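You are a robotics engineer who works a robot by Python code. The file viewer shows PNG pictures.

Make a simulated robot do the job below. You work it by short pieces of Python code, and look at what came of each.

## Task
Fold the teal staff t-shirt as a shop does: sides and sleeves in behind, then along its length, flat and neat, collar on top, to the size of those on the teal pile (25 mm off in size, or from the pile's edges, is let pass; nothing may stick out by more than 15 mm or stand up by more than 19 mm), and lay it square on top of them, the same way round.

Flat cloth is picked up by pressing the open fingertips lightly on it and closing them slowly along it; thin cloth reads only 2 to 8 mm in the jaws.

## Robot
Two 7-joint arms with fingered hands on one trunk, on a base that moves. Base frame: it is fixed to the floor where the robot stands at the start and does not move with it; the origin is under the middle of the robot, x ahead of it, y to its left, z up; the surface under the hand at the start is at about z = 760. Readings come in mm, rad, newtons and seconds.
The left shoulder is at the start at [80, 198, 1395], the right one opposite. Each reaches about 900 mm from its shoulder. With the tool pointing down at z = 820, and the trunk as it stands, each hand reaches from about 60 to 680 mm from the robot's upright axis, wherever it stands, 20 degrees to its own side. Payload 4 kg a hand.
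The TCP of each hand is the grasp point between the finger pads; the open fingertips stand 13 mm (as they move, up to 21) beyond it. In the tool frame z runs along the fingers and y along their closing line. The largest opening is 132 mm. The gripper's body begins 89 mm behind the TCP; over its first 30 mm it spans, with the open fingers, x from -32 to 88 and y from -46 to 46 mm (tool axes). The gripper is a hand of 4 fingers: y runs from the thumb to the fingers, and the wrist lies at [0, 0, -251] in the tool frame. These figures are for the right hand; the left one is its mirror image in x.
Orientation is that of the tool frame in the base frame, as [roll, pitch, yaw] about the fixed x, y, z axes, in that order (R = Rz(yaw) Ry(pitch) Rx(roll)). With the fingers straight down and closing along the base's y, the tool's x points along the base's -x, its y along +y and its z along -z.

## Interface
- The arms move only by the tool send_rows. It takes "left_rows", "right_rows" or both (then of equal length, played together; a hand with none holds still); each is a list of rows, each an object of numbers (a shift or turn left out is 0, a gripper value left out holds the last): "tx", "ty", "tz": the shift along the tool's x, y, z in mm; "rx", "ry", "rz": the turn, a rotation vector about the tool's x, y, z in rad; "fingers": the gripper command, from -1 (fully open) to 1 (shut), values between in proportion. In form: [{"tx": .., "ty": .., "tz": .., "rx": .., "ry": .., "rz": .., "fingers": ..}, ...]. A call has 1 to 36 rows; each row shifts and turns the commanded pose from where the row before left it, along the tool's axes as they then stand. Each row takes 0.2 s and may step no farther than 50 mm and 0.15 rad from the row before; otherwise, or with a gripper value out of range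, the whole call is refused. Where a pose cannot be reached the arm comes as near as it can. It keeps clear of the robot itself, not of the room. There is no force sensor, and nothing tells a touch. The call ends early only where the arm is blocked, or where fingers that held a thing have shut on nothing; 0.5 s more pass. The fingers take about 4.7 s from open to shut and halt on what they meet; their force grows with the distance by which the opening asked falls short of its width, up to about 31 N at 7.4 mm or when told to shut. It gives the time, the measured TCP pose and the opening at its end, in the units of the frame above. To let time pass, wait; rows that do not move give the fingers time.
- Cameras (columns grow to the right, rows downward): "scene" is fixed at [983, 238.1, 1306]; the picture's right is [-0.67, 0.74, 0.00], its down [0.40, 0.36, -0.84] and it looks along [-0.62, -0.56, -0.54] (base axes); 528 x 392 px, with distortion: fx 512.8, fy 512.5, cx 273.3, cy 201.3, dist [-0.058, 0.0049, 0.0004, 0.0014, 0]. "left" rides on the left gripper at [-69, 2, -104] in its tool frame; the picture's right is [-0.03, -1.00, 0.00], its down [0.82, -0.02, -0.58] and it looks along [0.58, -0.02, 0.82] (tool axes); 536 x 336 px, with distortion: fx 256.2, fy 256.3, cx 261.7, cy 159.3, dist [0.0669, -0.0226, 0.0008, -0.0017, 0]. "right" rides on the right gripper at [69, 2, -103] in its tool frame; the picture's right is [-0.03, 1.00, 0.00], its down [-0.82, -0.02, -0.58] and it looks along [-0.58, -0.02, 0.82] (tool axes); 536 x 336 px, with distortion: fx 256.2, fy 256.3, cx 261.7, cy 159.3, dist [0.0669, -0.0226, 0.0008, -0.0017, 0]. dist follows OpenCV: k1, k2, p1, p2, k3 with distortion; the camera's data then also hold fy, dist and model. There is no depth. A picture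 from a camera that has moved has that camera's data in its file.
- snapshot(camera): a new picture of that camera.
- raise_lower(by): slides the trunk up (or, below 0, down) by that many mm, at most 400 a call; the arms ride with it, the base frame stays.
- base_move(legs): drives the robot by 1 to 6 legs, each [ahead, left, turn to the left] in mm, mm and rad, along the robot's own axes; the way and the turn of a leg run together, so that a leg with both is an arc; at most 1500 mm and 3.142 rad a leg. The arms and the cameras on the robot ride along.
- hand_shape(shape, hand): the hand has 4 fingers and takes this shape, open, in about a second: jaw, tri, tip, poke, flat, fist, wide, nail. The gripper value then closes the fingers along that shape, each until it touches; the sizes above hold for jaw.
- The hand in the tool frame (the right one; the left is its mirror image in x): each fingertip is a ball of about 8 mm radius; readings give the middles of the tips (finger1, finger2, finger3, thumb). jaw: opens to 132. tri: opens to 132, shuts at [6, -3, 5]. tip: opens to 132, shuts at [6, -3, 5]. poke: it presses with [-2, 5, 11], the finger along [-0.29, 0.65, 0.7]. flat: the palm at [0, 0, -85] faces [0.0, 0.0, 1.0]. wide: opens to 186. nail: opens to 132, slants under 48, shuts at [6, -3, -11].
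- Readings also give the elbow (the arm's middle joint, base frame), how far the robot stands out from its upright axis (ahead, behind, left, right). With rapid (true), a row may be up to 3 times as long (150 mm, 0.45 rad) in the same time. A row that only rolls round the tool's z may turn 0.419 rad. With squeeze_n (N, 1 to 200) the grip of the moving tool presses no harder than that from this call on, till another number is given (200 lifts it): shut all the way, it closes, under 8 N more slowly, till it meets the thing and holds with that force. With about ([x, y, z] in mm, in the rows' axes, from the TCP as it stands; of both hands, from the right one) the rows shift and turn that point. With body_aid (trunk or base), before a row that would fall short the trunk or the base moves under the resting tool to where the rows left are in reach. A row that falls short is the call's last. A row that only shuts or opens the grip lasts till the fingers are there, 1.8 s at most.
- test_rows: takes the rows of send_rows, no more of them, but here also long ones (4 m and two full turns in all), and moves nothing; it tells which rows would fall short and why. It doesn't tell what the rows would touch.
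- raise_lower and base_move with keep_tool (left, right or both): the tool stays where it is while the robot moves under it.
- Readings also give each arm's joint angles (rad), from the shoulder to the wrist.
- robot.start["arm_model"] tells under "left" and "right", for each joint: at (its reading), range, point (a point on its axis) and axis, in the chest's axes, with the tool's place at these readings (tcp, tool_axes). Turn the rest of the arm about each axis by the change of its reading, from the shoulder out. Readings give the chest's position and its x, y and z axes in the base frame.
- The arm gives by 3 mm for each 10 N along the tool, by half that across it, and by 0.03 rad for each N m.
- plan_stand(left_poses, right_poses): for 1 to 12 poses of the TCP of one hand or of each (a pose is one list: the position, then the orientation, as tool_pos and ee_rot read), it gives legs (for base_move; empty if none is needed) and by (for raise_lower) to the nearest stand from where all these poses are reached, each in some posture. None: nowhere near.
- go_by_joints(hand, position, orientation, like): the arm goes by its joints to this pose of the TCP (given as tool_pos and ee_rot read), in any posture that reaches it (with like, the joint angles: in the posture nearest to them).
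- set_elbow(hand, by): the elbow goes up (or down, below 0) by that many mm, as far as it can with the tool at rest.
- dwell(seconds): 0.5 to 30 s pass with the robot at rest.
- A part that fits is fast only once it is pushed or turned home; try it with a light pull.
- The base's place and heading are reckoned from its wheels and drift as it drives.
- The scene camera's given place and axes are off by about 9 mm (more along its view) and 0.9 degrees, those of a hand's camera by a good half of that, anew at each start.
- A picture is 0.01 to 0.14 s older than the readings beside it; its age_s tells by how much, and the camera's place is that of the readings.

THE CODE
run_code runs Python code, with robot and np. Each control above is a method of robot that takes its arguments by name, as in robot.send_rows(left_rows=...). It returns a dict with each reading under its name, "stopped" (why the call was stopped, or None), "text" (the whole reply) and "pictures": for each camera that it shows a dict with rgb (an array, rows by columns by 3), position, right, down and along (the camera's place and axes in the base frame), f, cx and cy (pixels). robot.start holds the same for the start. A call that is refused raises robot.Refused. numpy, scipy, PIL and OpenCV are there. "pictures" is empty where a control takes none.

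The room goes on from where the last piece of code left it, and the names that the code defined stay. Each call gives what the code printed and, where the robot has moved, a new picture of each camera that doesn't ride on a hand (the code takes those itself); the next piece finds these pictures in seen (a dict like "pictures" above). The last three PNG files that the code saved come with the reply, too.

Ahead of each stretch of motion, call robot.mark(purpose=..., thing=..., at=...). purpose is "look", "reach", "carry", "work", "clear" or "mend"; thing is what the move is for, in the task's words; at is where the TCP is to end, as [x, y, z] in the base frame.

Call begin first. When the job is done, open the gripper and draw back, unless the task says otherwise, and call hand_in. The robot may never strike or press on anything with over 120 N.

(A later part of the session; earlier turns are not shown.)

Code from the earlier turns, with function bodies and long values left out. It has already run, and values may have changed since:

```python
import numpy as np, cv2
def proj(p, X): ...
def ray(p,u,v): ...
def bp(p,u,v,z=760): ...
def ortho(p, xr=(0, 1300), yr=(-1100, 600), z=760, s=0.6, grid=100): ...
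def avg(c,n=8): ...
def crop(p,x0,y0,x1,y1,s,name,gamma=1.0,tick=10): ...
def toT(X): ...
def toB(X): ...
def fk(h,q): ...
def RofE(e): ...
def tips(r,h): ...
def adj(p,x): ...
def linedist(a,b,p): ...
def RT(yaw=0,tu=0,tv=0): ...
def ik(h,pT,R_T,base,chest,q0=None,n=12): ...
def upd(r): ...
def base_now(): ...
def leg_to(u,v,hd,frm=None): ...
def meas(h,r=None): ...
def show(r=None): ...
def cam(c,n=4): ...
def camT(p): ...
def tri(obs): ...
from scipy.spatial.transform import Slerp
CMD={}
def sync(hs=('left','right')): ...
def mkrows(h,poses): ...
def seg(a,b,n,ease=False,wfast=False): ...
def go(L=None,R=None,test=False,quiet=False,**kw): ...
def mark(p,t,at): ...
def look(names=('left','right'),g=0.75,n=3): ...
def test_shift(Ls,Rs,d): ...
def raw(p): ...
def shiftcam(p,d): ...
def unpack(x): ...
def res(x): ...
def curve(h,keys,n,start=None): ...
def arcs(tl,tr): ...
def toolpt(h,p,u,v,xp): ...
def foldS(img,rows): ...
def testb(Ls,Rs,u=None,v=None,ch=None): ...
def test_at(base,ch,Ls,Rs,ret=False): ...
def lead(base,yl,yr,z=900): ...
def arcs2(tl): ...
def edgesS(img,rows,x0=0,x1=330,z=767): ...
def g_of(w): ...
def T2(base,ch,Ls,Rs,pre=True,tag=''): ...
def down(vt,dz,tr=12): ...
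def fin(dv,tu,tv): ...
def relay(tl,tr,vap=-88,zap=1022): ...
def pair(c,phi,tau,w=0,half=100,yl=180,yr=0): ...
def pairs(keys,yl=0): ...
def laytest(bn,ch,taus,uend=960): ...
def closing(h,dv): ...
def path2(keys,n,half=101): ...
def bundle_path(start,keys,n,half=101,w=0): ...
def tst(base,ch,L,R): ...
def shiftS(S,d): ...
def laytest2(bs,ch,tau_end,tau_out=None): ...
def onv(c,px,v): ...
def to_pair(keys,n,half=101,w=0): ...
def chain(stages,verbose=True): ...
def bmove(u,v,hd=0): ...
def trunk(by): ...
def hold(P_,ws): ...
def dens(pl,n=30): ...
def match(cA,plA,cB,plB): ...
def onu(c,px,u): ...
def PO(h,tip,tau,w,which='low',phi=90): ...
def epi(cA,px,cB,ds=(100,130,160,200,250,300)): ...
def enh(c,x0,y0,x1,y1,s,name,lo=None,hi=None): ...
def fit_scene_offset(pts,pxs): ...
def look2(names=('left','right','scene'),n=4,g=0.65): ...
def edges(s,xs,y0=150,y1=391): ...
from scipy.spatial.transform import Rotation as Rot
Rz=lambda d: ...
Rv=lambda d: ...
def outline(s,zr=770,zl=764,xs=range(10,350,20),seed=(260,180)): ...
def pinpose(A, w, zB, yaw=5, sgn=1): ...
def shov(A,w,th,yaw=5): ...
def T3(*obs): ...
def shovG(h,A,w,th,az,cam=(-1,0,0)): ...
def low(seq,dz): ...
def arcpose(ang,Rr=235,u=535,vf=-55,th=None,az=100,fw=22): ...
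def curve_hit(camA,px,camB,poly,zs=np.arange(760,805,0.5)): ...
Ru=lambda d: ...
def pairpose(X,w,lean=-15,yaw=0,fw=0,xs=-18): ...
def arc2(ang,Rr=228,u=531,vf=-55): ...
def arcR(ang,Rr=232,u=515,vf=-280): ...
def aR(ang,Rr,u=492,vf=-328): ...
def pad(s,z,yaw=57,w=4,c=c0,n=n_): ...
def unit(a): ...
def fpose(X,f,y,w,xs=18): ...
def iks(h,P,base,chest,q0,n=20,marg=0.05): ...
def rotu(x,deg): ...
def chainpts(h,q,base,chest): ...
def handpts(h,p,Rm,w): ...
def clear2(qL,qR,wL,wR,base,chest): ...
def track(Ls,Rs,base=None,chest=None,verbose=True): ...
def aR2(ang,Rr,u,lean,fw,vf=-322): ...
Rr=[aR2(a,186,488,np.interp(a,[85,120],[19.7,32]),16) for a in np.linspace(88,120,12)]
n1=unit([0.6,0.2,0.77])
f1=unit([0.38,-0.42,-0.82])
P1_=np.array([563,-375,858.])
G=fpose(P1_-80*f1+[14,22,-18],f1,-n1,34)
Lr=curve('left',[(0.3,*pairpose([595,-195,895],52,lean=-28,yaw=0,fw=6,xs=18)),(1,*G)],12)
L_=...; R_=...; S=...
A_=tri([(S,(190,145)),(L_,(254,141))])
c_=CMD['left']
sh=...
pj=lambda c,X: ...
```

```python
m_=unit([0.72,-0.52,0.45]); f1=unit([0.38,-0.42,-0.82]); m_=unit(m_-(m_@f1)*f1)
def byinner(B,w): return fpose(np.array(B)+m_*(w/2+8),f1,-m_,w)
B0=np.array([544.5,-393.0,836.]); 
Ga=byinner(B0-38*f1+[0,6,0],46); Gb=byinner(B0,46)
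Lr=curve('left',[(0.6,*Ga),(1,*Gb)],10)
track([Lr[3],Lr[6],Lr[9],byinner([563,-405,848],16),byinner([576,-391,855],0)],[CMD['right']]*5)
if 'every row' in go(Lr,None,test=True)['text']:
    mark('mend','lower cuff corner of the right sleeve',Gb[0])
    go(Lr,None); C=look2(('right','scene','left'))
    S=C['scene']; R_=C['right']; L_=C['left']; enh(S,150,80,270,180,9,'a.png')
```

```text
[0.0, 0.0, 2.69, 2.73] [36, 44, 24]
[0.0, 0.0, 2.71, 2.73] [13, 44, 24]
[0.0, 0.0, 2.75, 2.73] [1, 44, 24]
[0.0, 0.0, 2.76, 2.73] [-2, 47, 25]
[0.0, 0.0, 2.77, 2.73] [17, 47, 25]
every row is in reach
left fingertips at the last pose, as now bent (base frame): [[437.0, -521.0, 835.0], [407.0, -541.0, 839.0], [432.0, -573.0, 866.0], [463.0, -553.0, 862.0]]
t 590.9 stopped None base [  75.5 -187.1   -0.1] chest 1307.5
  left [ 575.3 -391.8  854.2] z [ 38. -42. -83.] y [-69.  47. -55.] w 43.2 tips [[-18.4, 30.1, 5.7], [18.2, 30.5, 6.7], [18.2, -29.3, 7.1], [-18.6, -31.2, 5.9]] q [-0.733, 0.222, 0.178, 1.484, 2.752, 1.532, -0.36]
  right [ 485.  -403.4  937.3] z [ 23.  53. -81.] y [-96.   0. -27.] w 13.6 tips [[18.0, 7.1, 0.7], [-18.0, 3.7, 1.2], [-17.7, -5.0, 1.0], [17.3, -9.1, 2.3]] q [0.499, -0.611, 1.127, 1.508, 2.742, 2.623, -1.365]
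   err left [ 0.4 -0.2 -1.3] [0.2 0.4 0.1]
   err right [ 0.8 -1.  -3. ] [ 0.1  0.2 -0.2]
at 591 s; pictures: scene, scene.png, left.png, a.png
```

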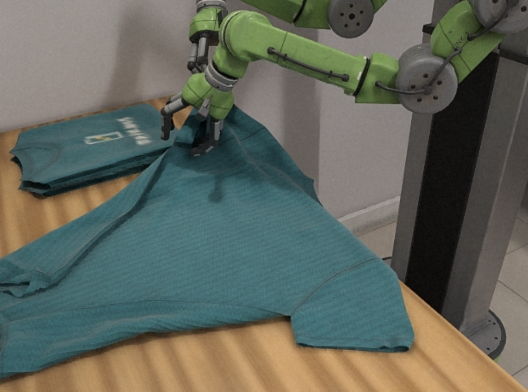

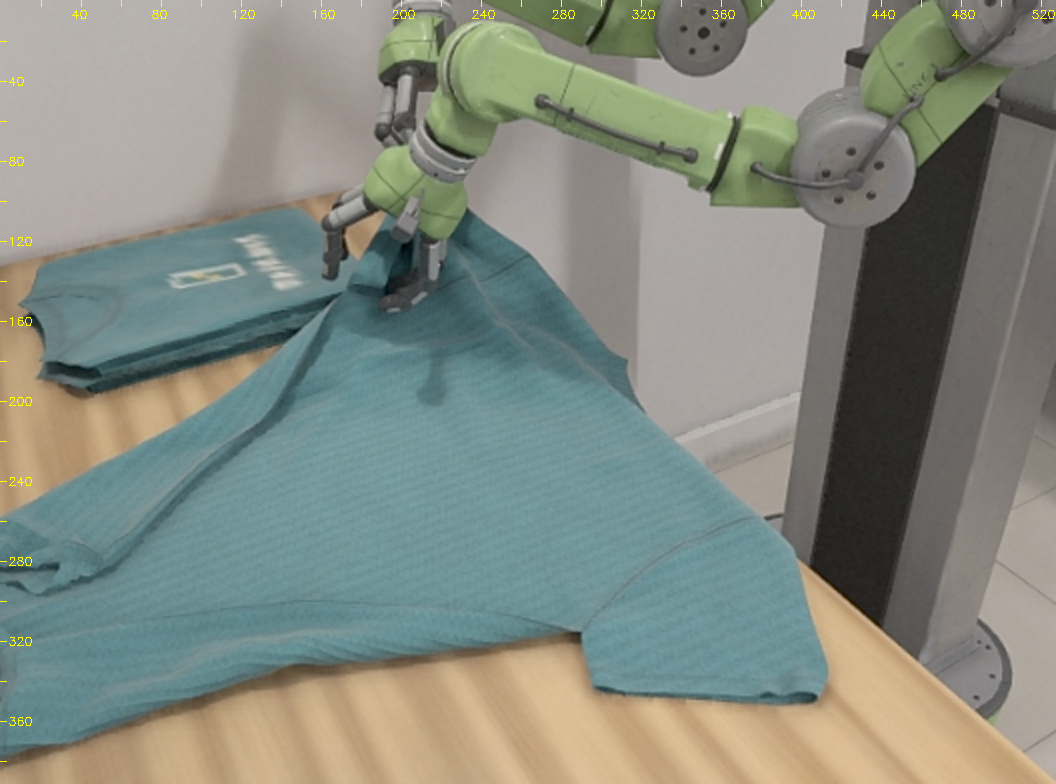

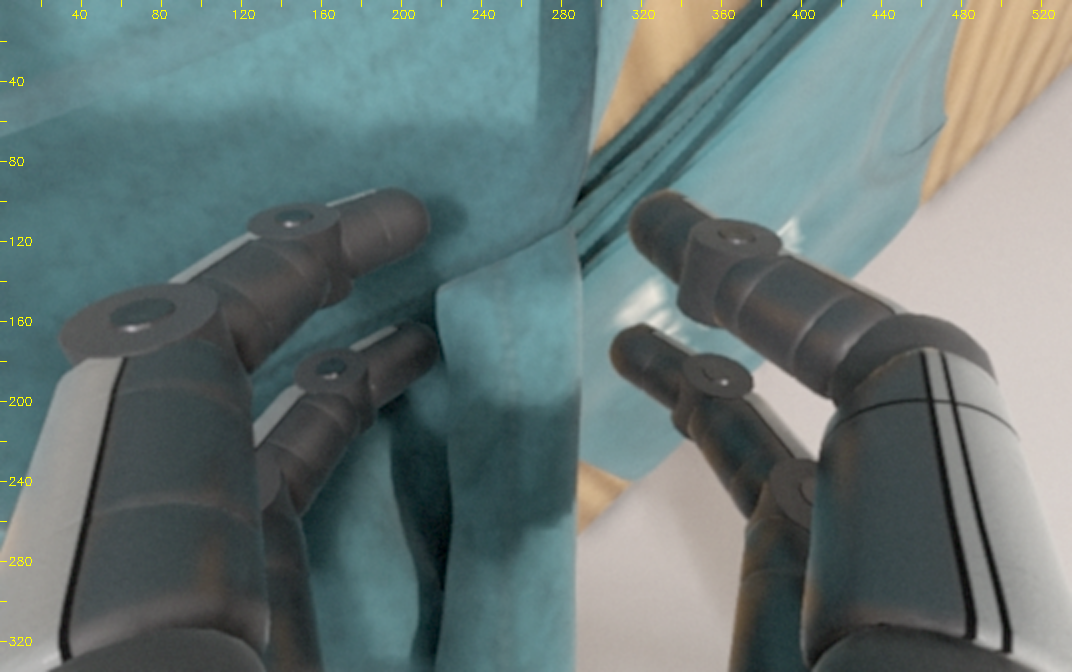

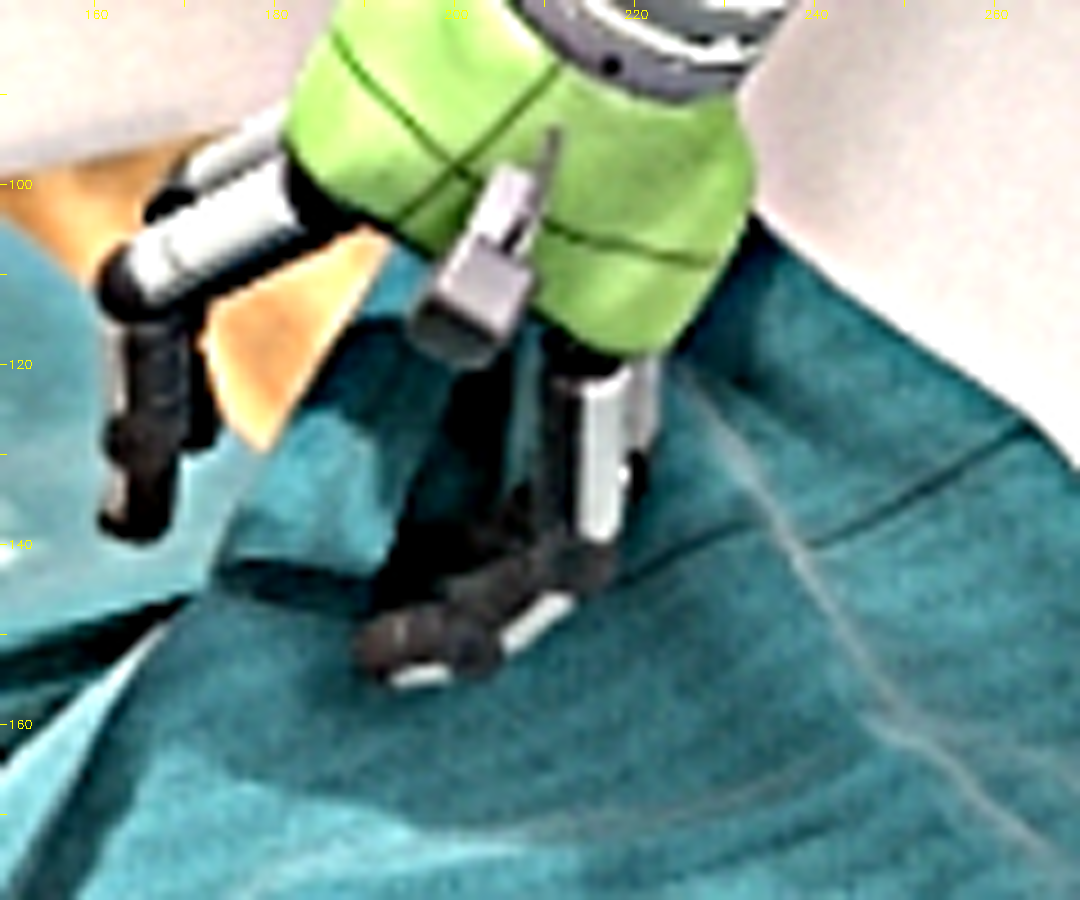

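```python
enh(L_,160,110,320,250,7,'c.png'); crop(R_,0,0,536,336,2,'b.png',0.65,20)
print('corner',tri([(S,(192,144)),(L_,(217,143))]))
```

```text
corner (array([ 564.7, -379. ,  841.5]), [2.5, 2.5])
at 591 s; pictures: c.png, b.png
```

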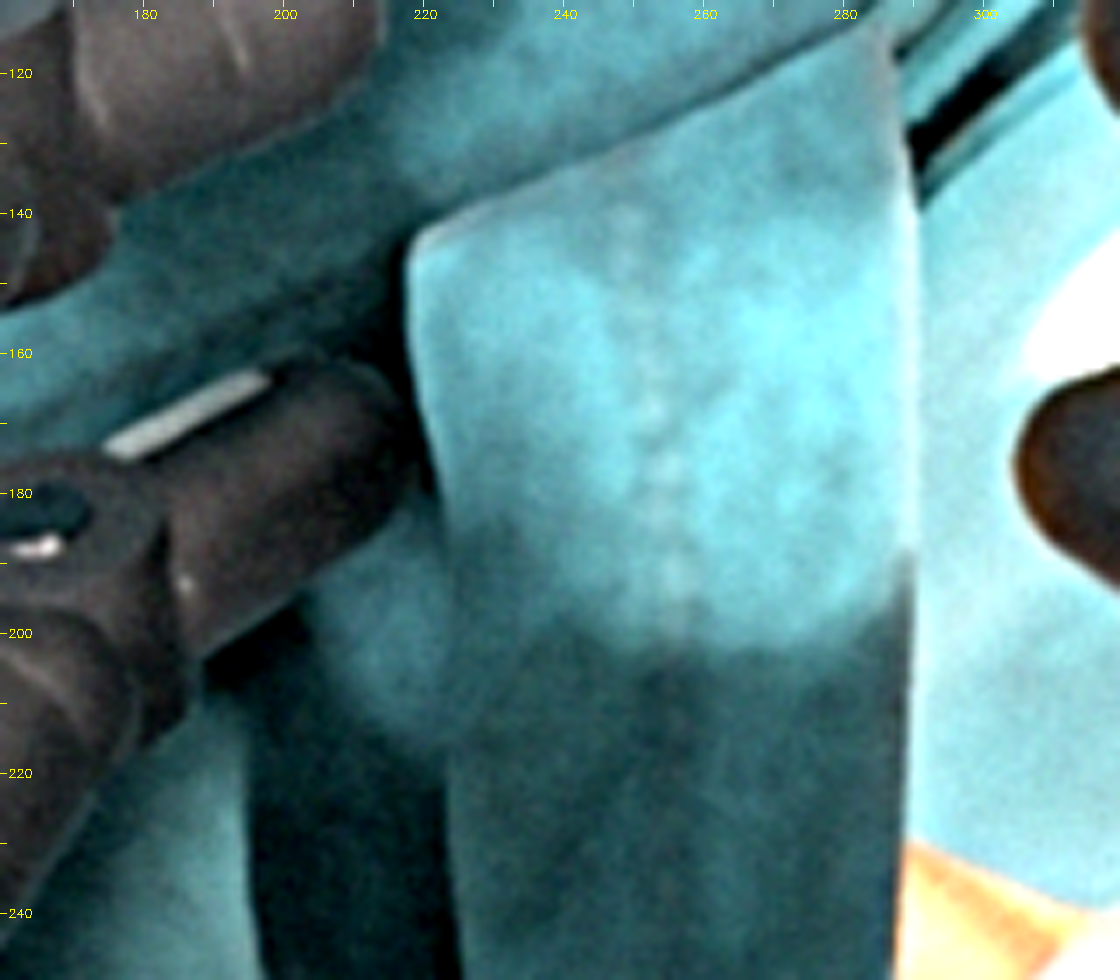

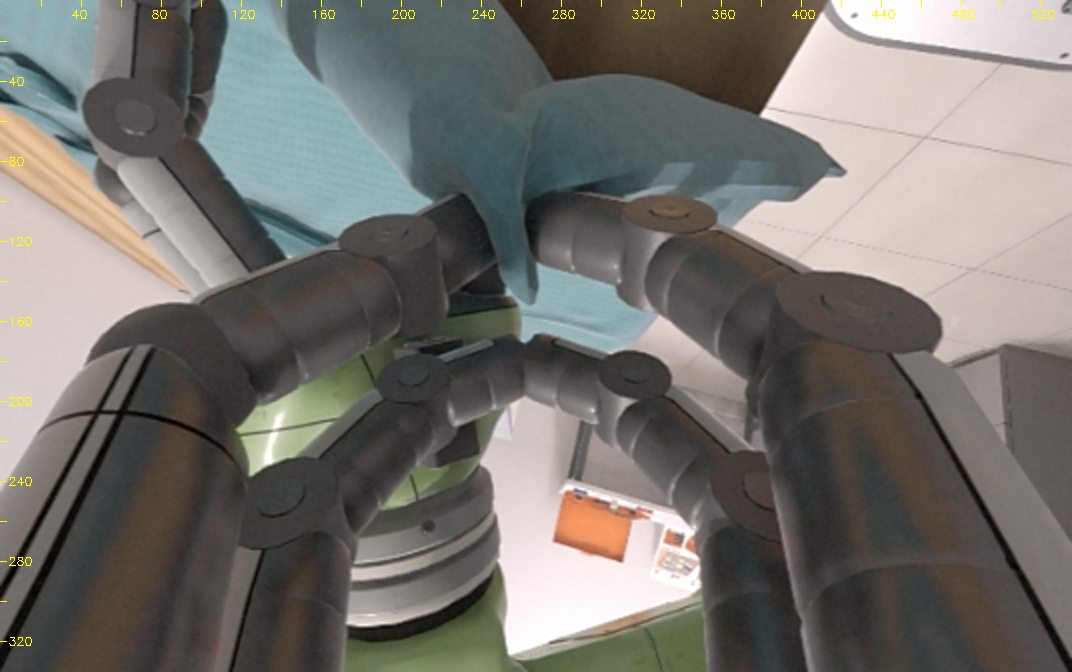

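```python
x_=CMD['left'][1][:,0].copy()
def byinner2(B,w,f):
    f=unit(f); m=unit(m_-(m_@f)*f); return fpose(np.array(B)+m*(w/2+8),f,-m,w)
f2=unit([0.31,-0.45,-0.84]); f3=unit([0.26,-0.46,-0.85])
K1=byinner2(B0+20*m_-6*f1-3*x_,22,f2); K2=byinner2(B0+30*m_-26*f1-5*x_,0,f3)
Lr=curve('left',[(0.5,*K1),(1,*K2)],10)+[K2]*2
o=track(Lr[1:10:2],[CMD['right']]*5)
if min(x[4][0] for x in o)>=1 and 'every row' in go(Lr,None,test=True)['text']:
    mark('mend','lower cuff corner of the right sleeve',K2[0])
    go(Lr,None); C=look2(('right','scene','left'))
    S=C['scene']; R_=C['right']; L_=C['left']; enh(S,150,80,270,180,9,'a.png')
```

```text
[0.0, 0.0, 2.79, 2.73] [5, 47, 25]
[0.0, 0.0, 2.81, 2.73] [7, 47, 25]
[0.0, 0.0, 2.82, 2.73] [11, 47, 25]
[0.0, 0.0, 2.83, 2.73] [17, 44, 25]
[0.0, 0.0, 2.82, 2.73] [21, 44, 25]
every row is in reach
left fingertips at the last pose, as now bent (base frame): [[436.0, -508.0, 855.0], [405.0, -525.0, 861.0], [437.0, -567.0, 891.0], [469.0, -550.0, 884.0]]
t 593.9 stopped None base [  75.5 -187.1   -0.1] chest 1307.5
  left [ 575.6 -380.8  877.4] z [ 26. -45. -85.] y [-71.  51. -48.] w 10.2 tips [[-17.5, 0.7, -0.4], [18.1, 7.6, 2.1], [18.4, -7.5, 2.4], [-17.9, -6.9, 2.9]] q [-0.654, 0.251, 0.227, 1.475, 2.815, 1.733, -0.532]
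  right [ 484.8 -403.4  937.5] z [ 23.  53. -81.] y [-96.   0. -27.] w 13.6 tips [[18.0, 7.1, 0.7], [-18.0, 3.7, 1.2], [-17.7, -5.0, 1.0], [17.3, -9.1, 2.3]] q [0.499, -0.613, 1.127, 1.508, 2.74, 2.623, -1.365]
   err left [ 1.2  0.4 -1. ] [0.3 0.4 0.3]
   err right [ 0.6 -1.  -2.8] [ 0.1  0.2 -0.2]
at 594 s; pictures: scene, scene.png, left.png, a.png
```

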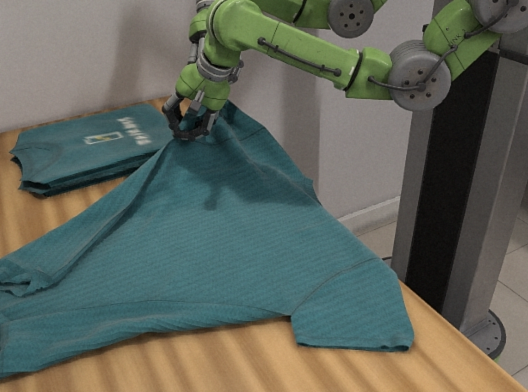

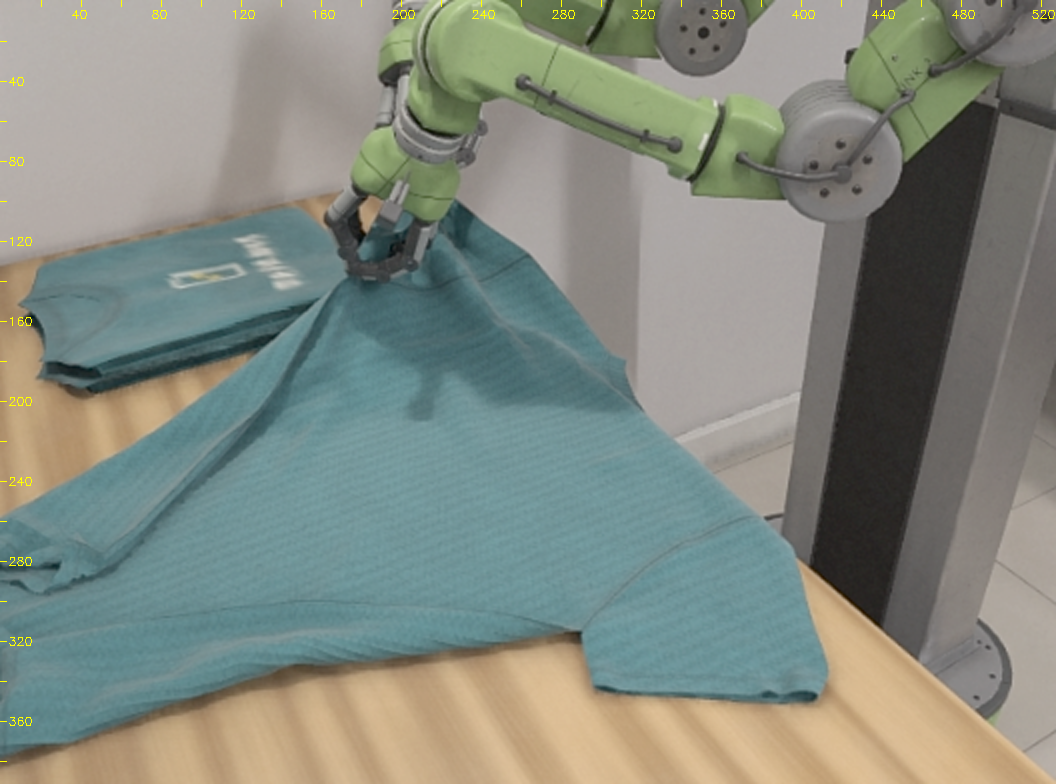

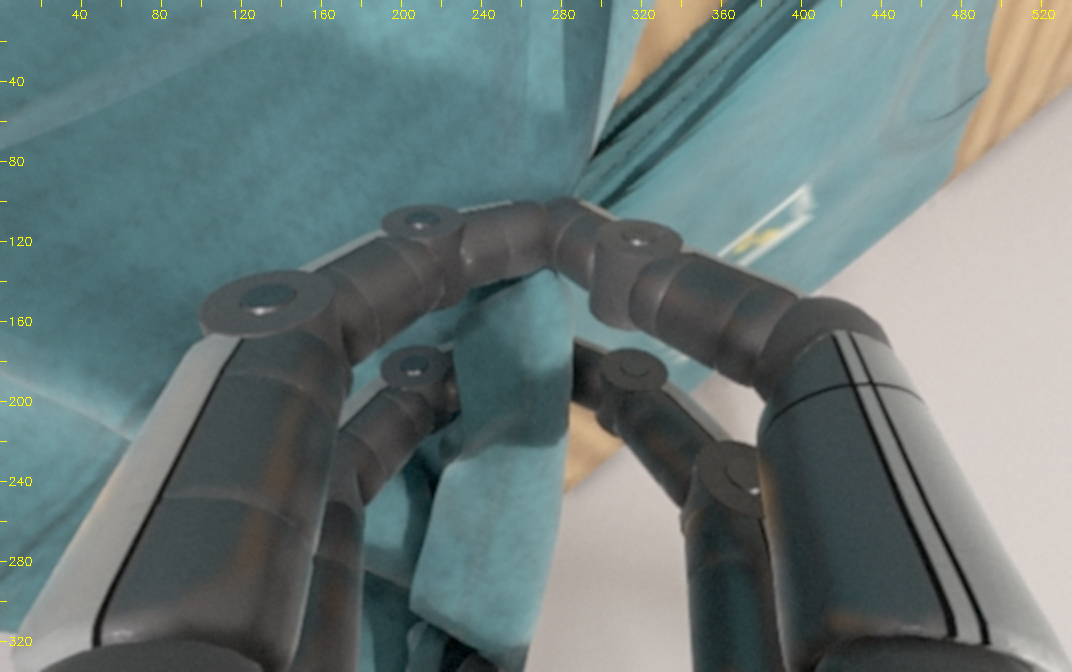

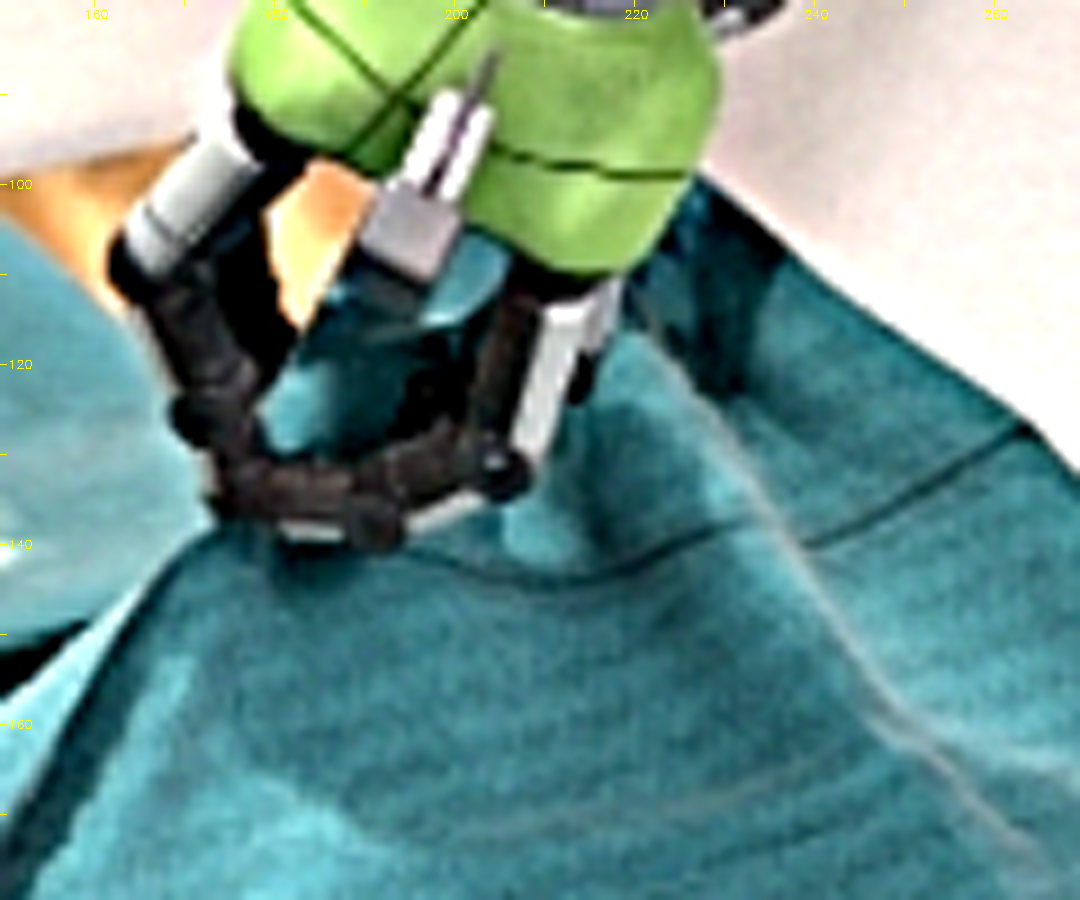

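```python
def tip(h,xs=18,P=None):
    P=P or CMD[h]; return P[0]+P[1]@np.array([xs,0,5.])
print(tip('left'),tip('right'),'armpit',tri([(S,(173,139)),(L_,(288,96))]))
for fL in ([-.15,-.2,-.97],[-.28,-.2,-.94]):
  for lean,fw,yw in [(20,15,0),(20,25,0),(20,25,25),(22,32,25)]:
    print(fL,lean,fw,yw,end=' '); track([fpose([587,-195,782],fL,[.59,.81,0],40)],[pairpose([515,-130,782],26,lean=lean,fw=fw,yaw=yw,xs=18)])
```

```text
[ 563.8 -396.5  877.5] [ 488.  -415.   927.1] armpit (array([ 602.8, -382.3,  860.8]), [0.7, 0.7])
[-0.15, -0.2, -0.97] 20 15 0 [0.0, 0.0, 2.66, 2.84] [-4, 13, 19]
[-0.15, -0.2, -0.97] 20 25 0 [0.0, 0.0, 2.66, 2.81] [6, 11, 19]
[-0.15, -0.2, -0.97] 20 25 25 [0.0, 0.0, 2.66, 2.79] [-4, 11, 19]
[-0.15, -0.2, -0.97] 22 32 25 [0.0, 0.0, 2.66, 2.82] [7, 11, 19]
[-0.28, -0.2, -0.94] 20 15 0 [0.0, 0.0, 2.69, 2.84] [3, 11, 19]
[-0.28, -0.2, -0.94] 20 25 0 [0.0, 0.0, 2.69, 2.81] [19, 11, 19]
[-0.28, -0.2, -0.94] 20 25 25 [0.0, 0.0, 2.69, 2.79] [2, 11, 19]
[-0.28, -0.2, -0.94] 22 32 25 [0.0, 0.0, 2.69, 2.82] [19, 11, 19]
at 594 s; pictures: none, as the robot has not moved
```

```python
def lay_paths(n=24,fL=[-.28,-.2,-.94],lean=20,fw=27):
    ts=np.linspace(0,1,n+1)[1:]; Ls=[];Rs=[]
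    RL0=CMD['left'][1]; RL1=fpose([0,0,0],fL,[.59,.81,0],0)[1]; RLm=fpose([0,0,0],[-.05,-.35,-.93],[-.25,.95,0],0)[1]
    sl=Slerp([0,.45,1],Rot.from_matrix([RL0,RLm,RL1]))
    for t in ts:
        a=120+(8-120)*t; uR=np.interp(t,[0,.5,1],[488,496,502]); RR=np.interp(t,[0,.4,1],[186,187,184])
        Rs.append(aR2(a,RR,uR,np.interp(t,[0,.3,1],[32,27,lean]),np.interp(t,[0,.4,1],[16,27,fw])))
        aa=np.radians(a+np.interp(t,[0,1],[3.7,2])); RLr=RR-np.interp(t,[0,1],[52,60])
        X=np.array([uR+75.5,-322+RLr*np.cos(aa),766+RLr*np.sin(aa)]); Rm=sl(t).as_matrix()
        Ls.append((X-Rm@[18,0,5.],Rm,0))
    return Ls,Rs
Ls,Rs=lay_paths()
for bs in [(75.5,-187,0),(75,-90,0)]:
    print(bs); track(Ls[::3]+[Ls[-1]],Rs[::3]+[Rs[-1]],base=bs)
print(tip('left',P=Ls[-1]),tip('right',P=Rs[-1]))
```

```text
(75.5, -187, 0)
[0.0, 0.0, 2.82, 2.76] [19, 44, 25]
[0.0, 0.0, 2.8, 2.84] [17, 44, 25]
[0.0, 0.0, 2.74, 2.86] [16, 47, 26]
[0.0, 0.0, 2.67, 2.86] [20, 47, 26]
[0.0, 0.0, 2.63, 2.81] [27, 47, 26]
[0.0, 0.0, 2.62, 2.77] [36, 44, 36]
[0.0, 0.0, 2.62, 2.76] [24, 11, 47]
[0.0, 0.0, 2.64, 2.76] [21, 11, 20]
[0.0, 0.0, 2.66, 2.76] [26, 11, 20]
(75, -90, 0)
[0.0, 0.0, 2.83, 2.61] [19, 44, 25]
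[0.0, 0.0, 2.84, 2.72] [17, 44, 25]
[0.0, 0.0, 2.81, 2.85] [16, 47, 26]
[0.0, 0.0, 2.77, 2.86] [20, 47, 26]
[0.0, 0.0, 2.76, 2.86] [27, 47, 26]
[0.0, 0.0, 2.76, 2.86] [36, 44, 36]
[0.0, 0.0, 2.78, 2.86] [42, 44, 36]
[0.0, 2.4, 2.81, 2.86] [51, 44, 36]
[0.0, 4.7, 2.86, 2.86] [58, 44, 36]
[ 577.5 -199.9  787.5] [ 502.  -139.8  791.6]
at 594 s; pictures: none, as the robot has not moved
```

```python
def lay_paths(n=24,fL=[-.28,-.2,-.94],lean=20,fw=27):
    ts=np.linspace(0,1,n+1)[1:]; Ls=[];Rs=[]
    RL0=CMD['left'][1]; RL1=fpose([0,0,0],fL,[.59,.81,0],0)[1]; RLm=fpose([0,0,0],[-.08,-.38,-.92],[-.25,.95,0],0)[1]
    sl=Slerp([0,.45,1],Rot.from_matrix([RL0,RLm,RL1]))
    for t in ts:
        a=120+(8-120)*t; uR=np.interp(t,[0,.5,1],[488,496,502]); RR=np.interp(t,[0,.4,1],[186,187,184])
        Rs.append(aR2(a,RR,uR,np.interp(t,[0,.3,1],[32,24,lean]),np.interp(t,[0,.4,1],[16,26,fw])))
        aa=np.radians(a+np.interp(t,[0,1],[3.7,2])); RLr=RR-np.interp(t,[0,1],[52,60])
        X=np.array([uR+75.5,-322+RLr*np.cos(aa),766+RLr*np.sin(aa)]); Rm=sl(t).as_matrix()
        Ls.append((X-Rm@[18,0,5.],Rm,0))
    return Ls,Rs
Ls,Rs=lay_paths()
o=track(Ls[::2],Rs[::2],verbose=False); print(min(x[4][0] for x in o))
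if min(x[4][0] for x in o)>10 and 'every row' in go(Ls,Rs,test=True)['text']:
    mark('mend','right side and sleeve of the teal t-shirt',Rs[-1][0])
    go(Ls[:17],Rs[:17]); C=look2(('right','scene','left'))
```

```text
17
every row is in reach
left fingertips at the last pose, as now bent (base frame): [[516.0, -389.0, 787.0], [499.0, -357.0, 788.0], [488.0, -366.0, 793.0], [509.0, -394.0, 788.0]]
right fingertips at the last pose, as now bent (base frame): [[430.0, -282.0, 790.0], [438.0, -249.0, 803.0], [445.0, -251.0, 807.0], [445.0, -286.0, 796.0]]
t 598.0 stopped None base [  75.5 -187.1   -0.1] chest 1307.5
  left [ 593.1 -228.9  855. ] z [-20. -32. -93.] y [ 10.  94. -34.] w 10.2 tips [[-17.5, 0.7, -0.4], [18.1, 7.6, 2.1], [18.4, -7.5, 2.4], [-17.9, -6.9, 2.9]] q [-0.309, 0.401, 0.346, 1.056, 2.62, 2.403, -2.201]
  right [ 495.  -166.4  895.5] z [ 41.  38. -83.] y [-90.   1. -44.] w 13.6 tips [[18.0, 7.1, 0.7], [-18.0, 3.7, 1.2], [-17.7, -5.0, 1.0], [17.0, -9.5, 1.6]] q [-0.499, -0.531, 0.689, 1.868, 2.737, 1.744, -0.101]
   err left [ 0.6  1.2 -0.4] [ 0.1  0.5 -0. ]
   err right [ 1.5  0.  -1.5] [ 0.5  0.2 -0.1]
at 598 s; pictures: scene, right.png, scene.png, left.png
```

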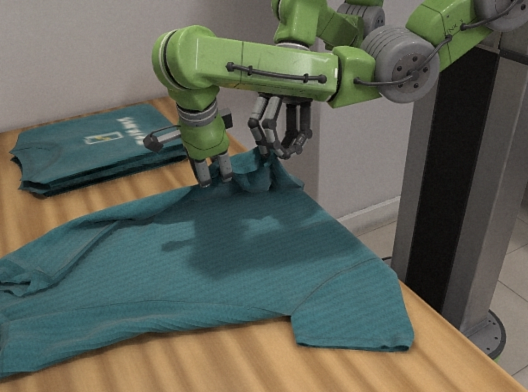

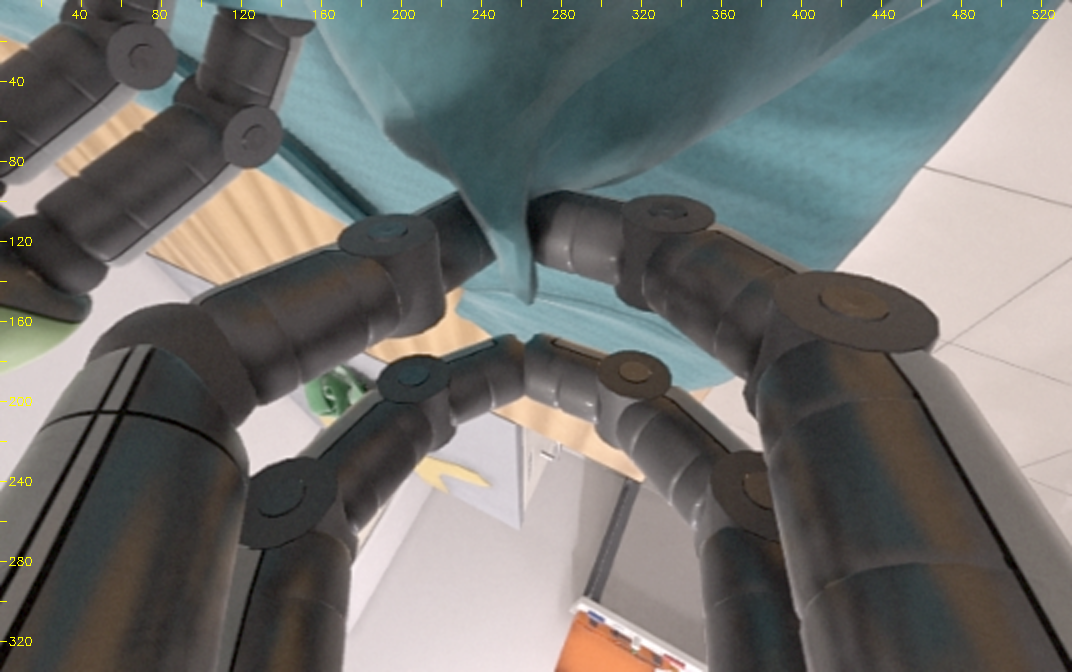

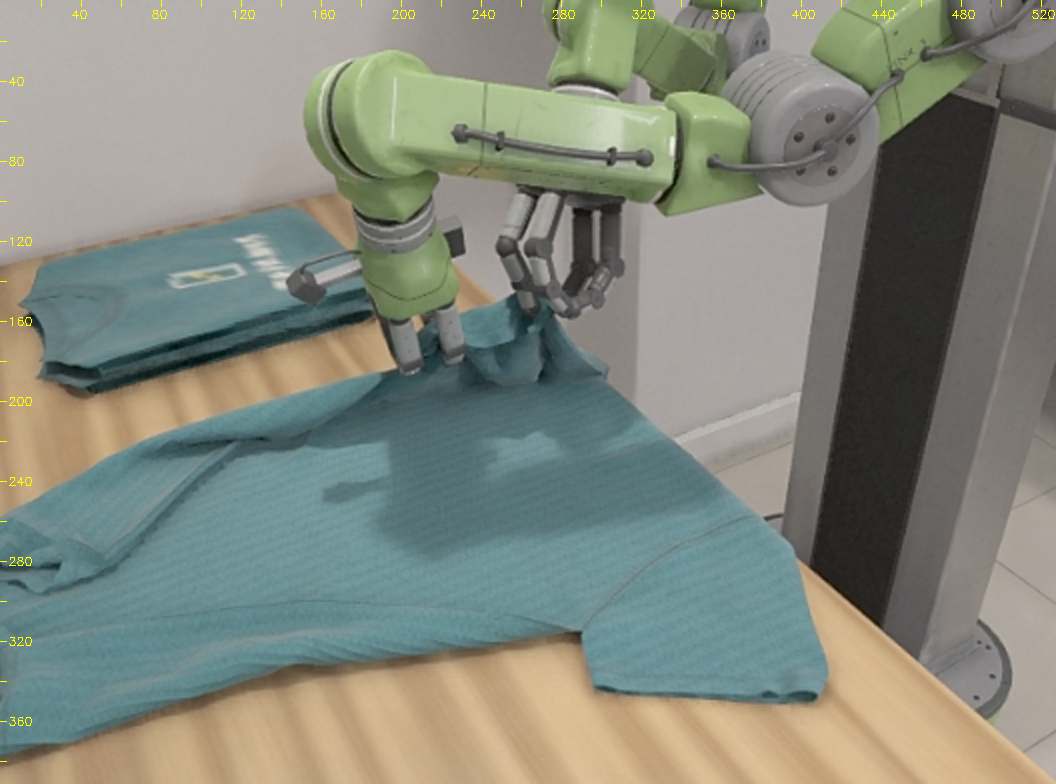

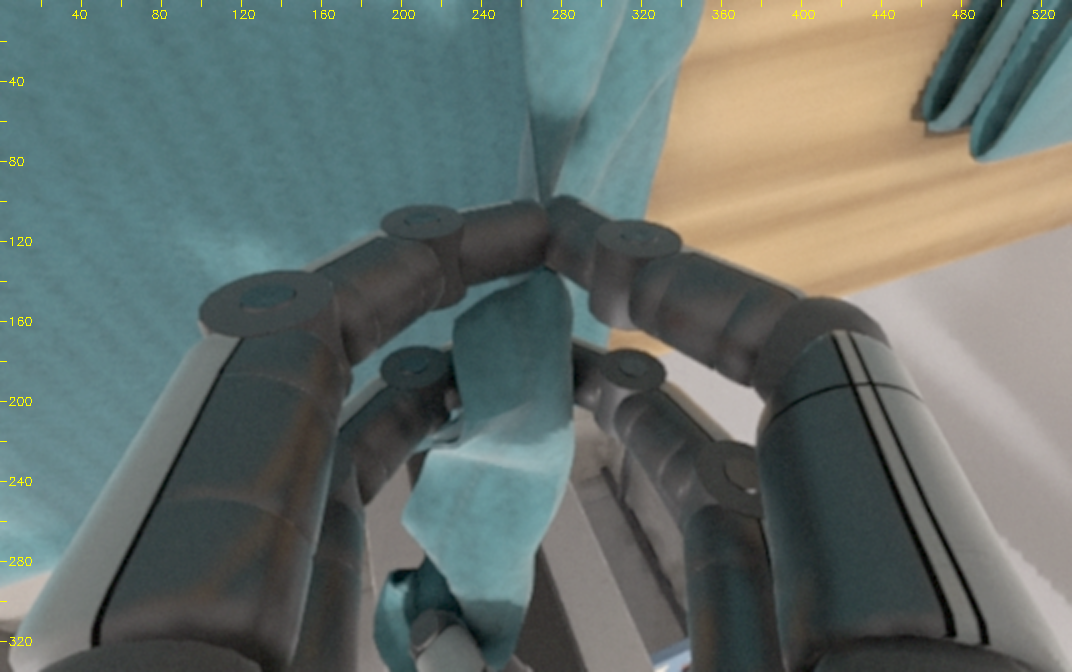

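```python
S=C['scene']; R_=C['right']; L_=C['left']; enh(S,180,120,320,220,8,'a.png'); enh(L_,160,120,320,336,5,'c.png'); enh(R_,140,0,400,170,4,'b.png')
```

```text
at 598 s; pictures: a.png, c.png, b.png
```

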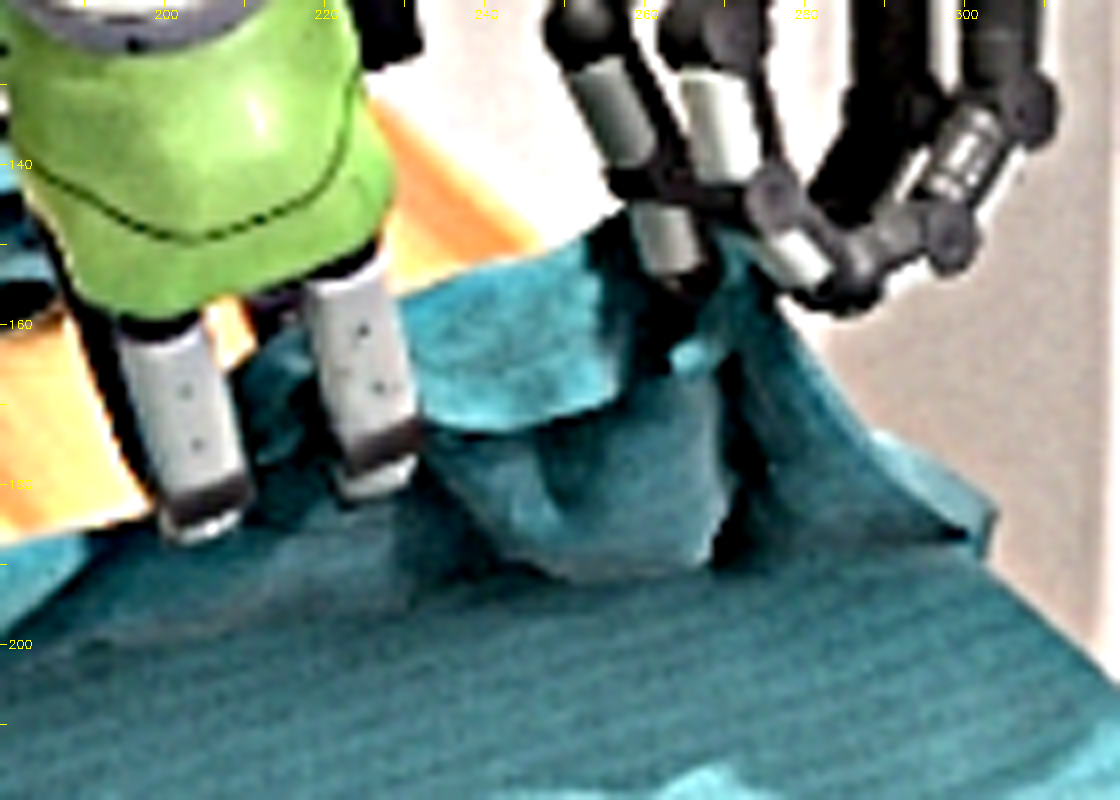

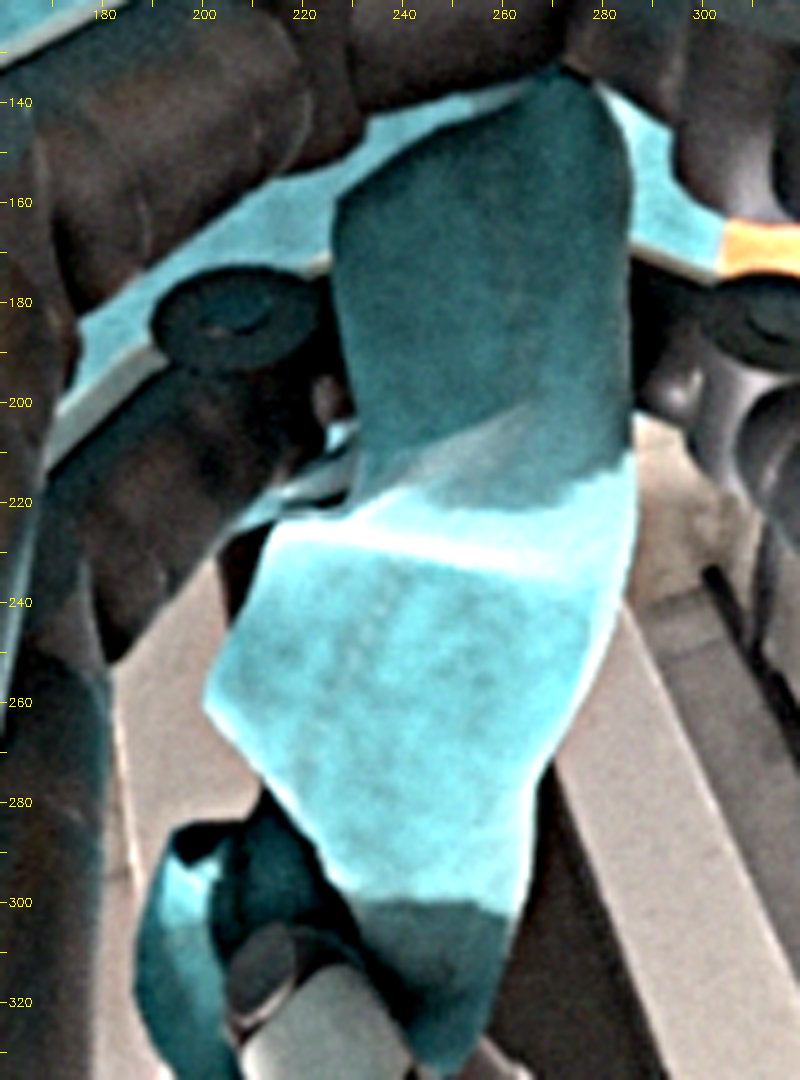

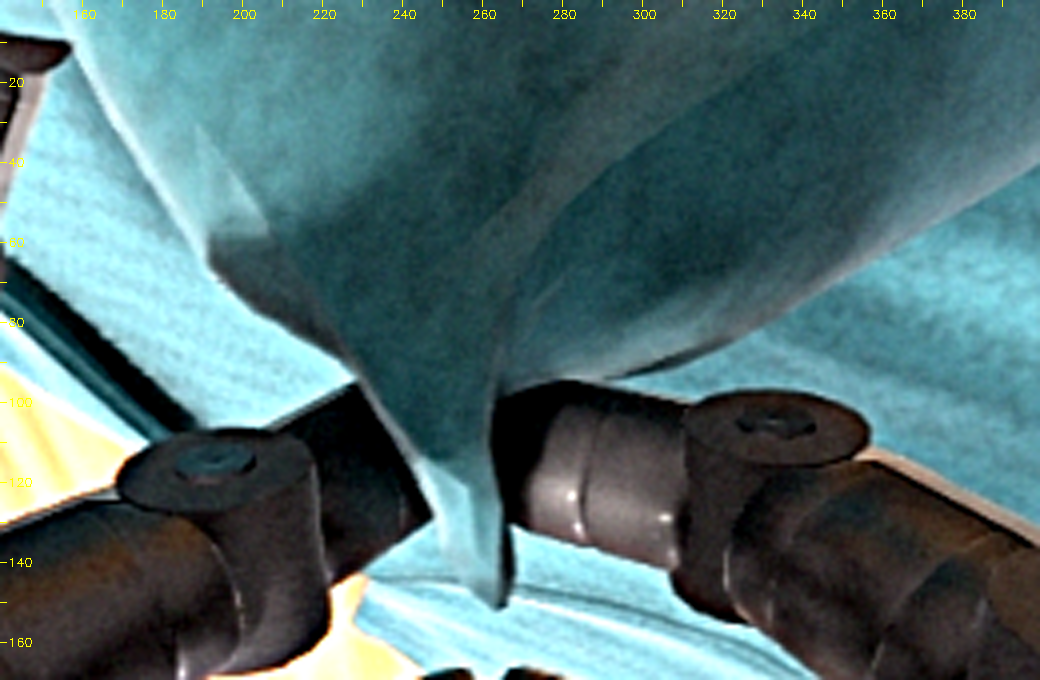

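```python
Ls2=[(p+np.array([16,-2,0])*min(1,(i+1)/4),Rm,w) for i,(p,Rm,w) in enumerate(Ls[17:])]
Rs2=[(p+np.array([0,6,1])*min(1,(i+1)/4),Rm,w) for i,(p,Rm,w) in enumerate(Rs[17:])]
if 'every row' in go(Ls2,Rs2,test=True)['text']:
    go(Ls2,Rs2); C=look2(('right','scene','left'))
    S=C['scene']; R_=C['right']; L_=C['left']; enh(S,170,150,330,260,7,'a.png')
    print(tip('left'),tip('right'))
```

```text
every row is in reach
left fingertips at the last pose, as now bent (base frame): [[530.0, -396.0, 787.0], [514.0, -363.0, 787.0], [503.0, -372.0, 792.0], [524.0, -401.0, 788.0]]
right fingertips at the last pose, as now bent (base frame): [[432.0, -276.0, 791.0], [440.0, -243.0, 803.0], [447.0, -245.0, 807.0], [447.0, -280.0, 798.0]]
t 600.3 stopped stopped in row 7 (left hand): the held thing left the tool; the commanded pose is now the measured one base [  75.5 -187.1   -0.1] chest 1307.5
  left [ 608.8 -209.6  789.5] z [-29. -20. -94.] y [ 52.  79. -33.] w 0.0 tips [[-18.4, 6.1, 5.4], [18.4, 12.8, 5.7], [18.2, -12.2, 4.5], [-18.2, -7.1, 6.4]] q [-0.307, 0.663, 0.136, 0.7, 2.691, 2.128, -2.595]
  right [ 497.9 -117.9  800.6] z [ 43.  35. -83.] y [-89.   0. -45.] w 13.6 tips [[18.0, 7.1, 0.7], [-18.0, 3.7, 1.2], [-17.7, -5.0, 1.0], [17.0, -9.5, 1.6]] q [-0.661, -0.386, 0.492, 1.655, 2.761, 1.389, 0.182]
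   err left [-0.6  1.8 -0.7] [0.1 0.6 0. ]
   err right [ 0.8  0.7 -1.7] [ 0.5  0.  -0. ]
STOPPED time_s: 600.3
left_tool_pos: [518.9, -381.2, 789.5]
left_ee_rot: [-2.805, -0.124, 2.21]
left_gripper_width: 0.0
left_shape: jaw
left_fingertips: [[-18.4, 6.1, 5.4], [18.4, 12.8, 5.7], [18.2, -12.2, 4.5], [-18.2, -7.1, 6.4]]
left_joint angles: [-0.307, 0.663, 0.136, 0.7, 2.691, 2.128, -2.595]
left_elbow: [354.0, -182.0, 1084.0]
right_tool_pos: [440.3, -260.6, 800.6]
right_ee_rot: [-2.644, 0.319, -1.709]
right_gripper_width: 13.6
right_shape: jaw
right_fingertips: [[18.0, 7.1, 0.7], [-18.0, 3.7, 1.2], [-17.7, -5.0, 1.0], [17.0, -9.5, 1.6]]
right_joint angles: [-0.661, -0.386, 0.492, 1.655, 2.761
[ 593.5 -201.9  787.5] [ 502.  -133.8  792.6]
at 600 s; pictures: scene, scene.png, left.png, a.png
```

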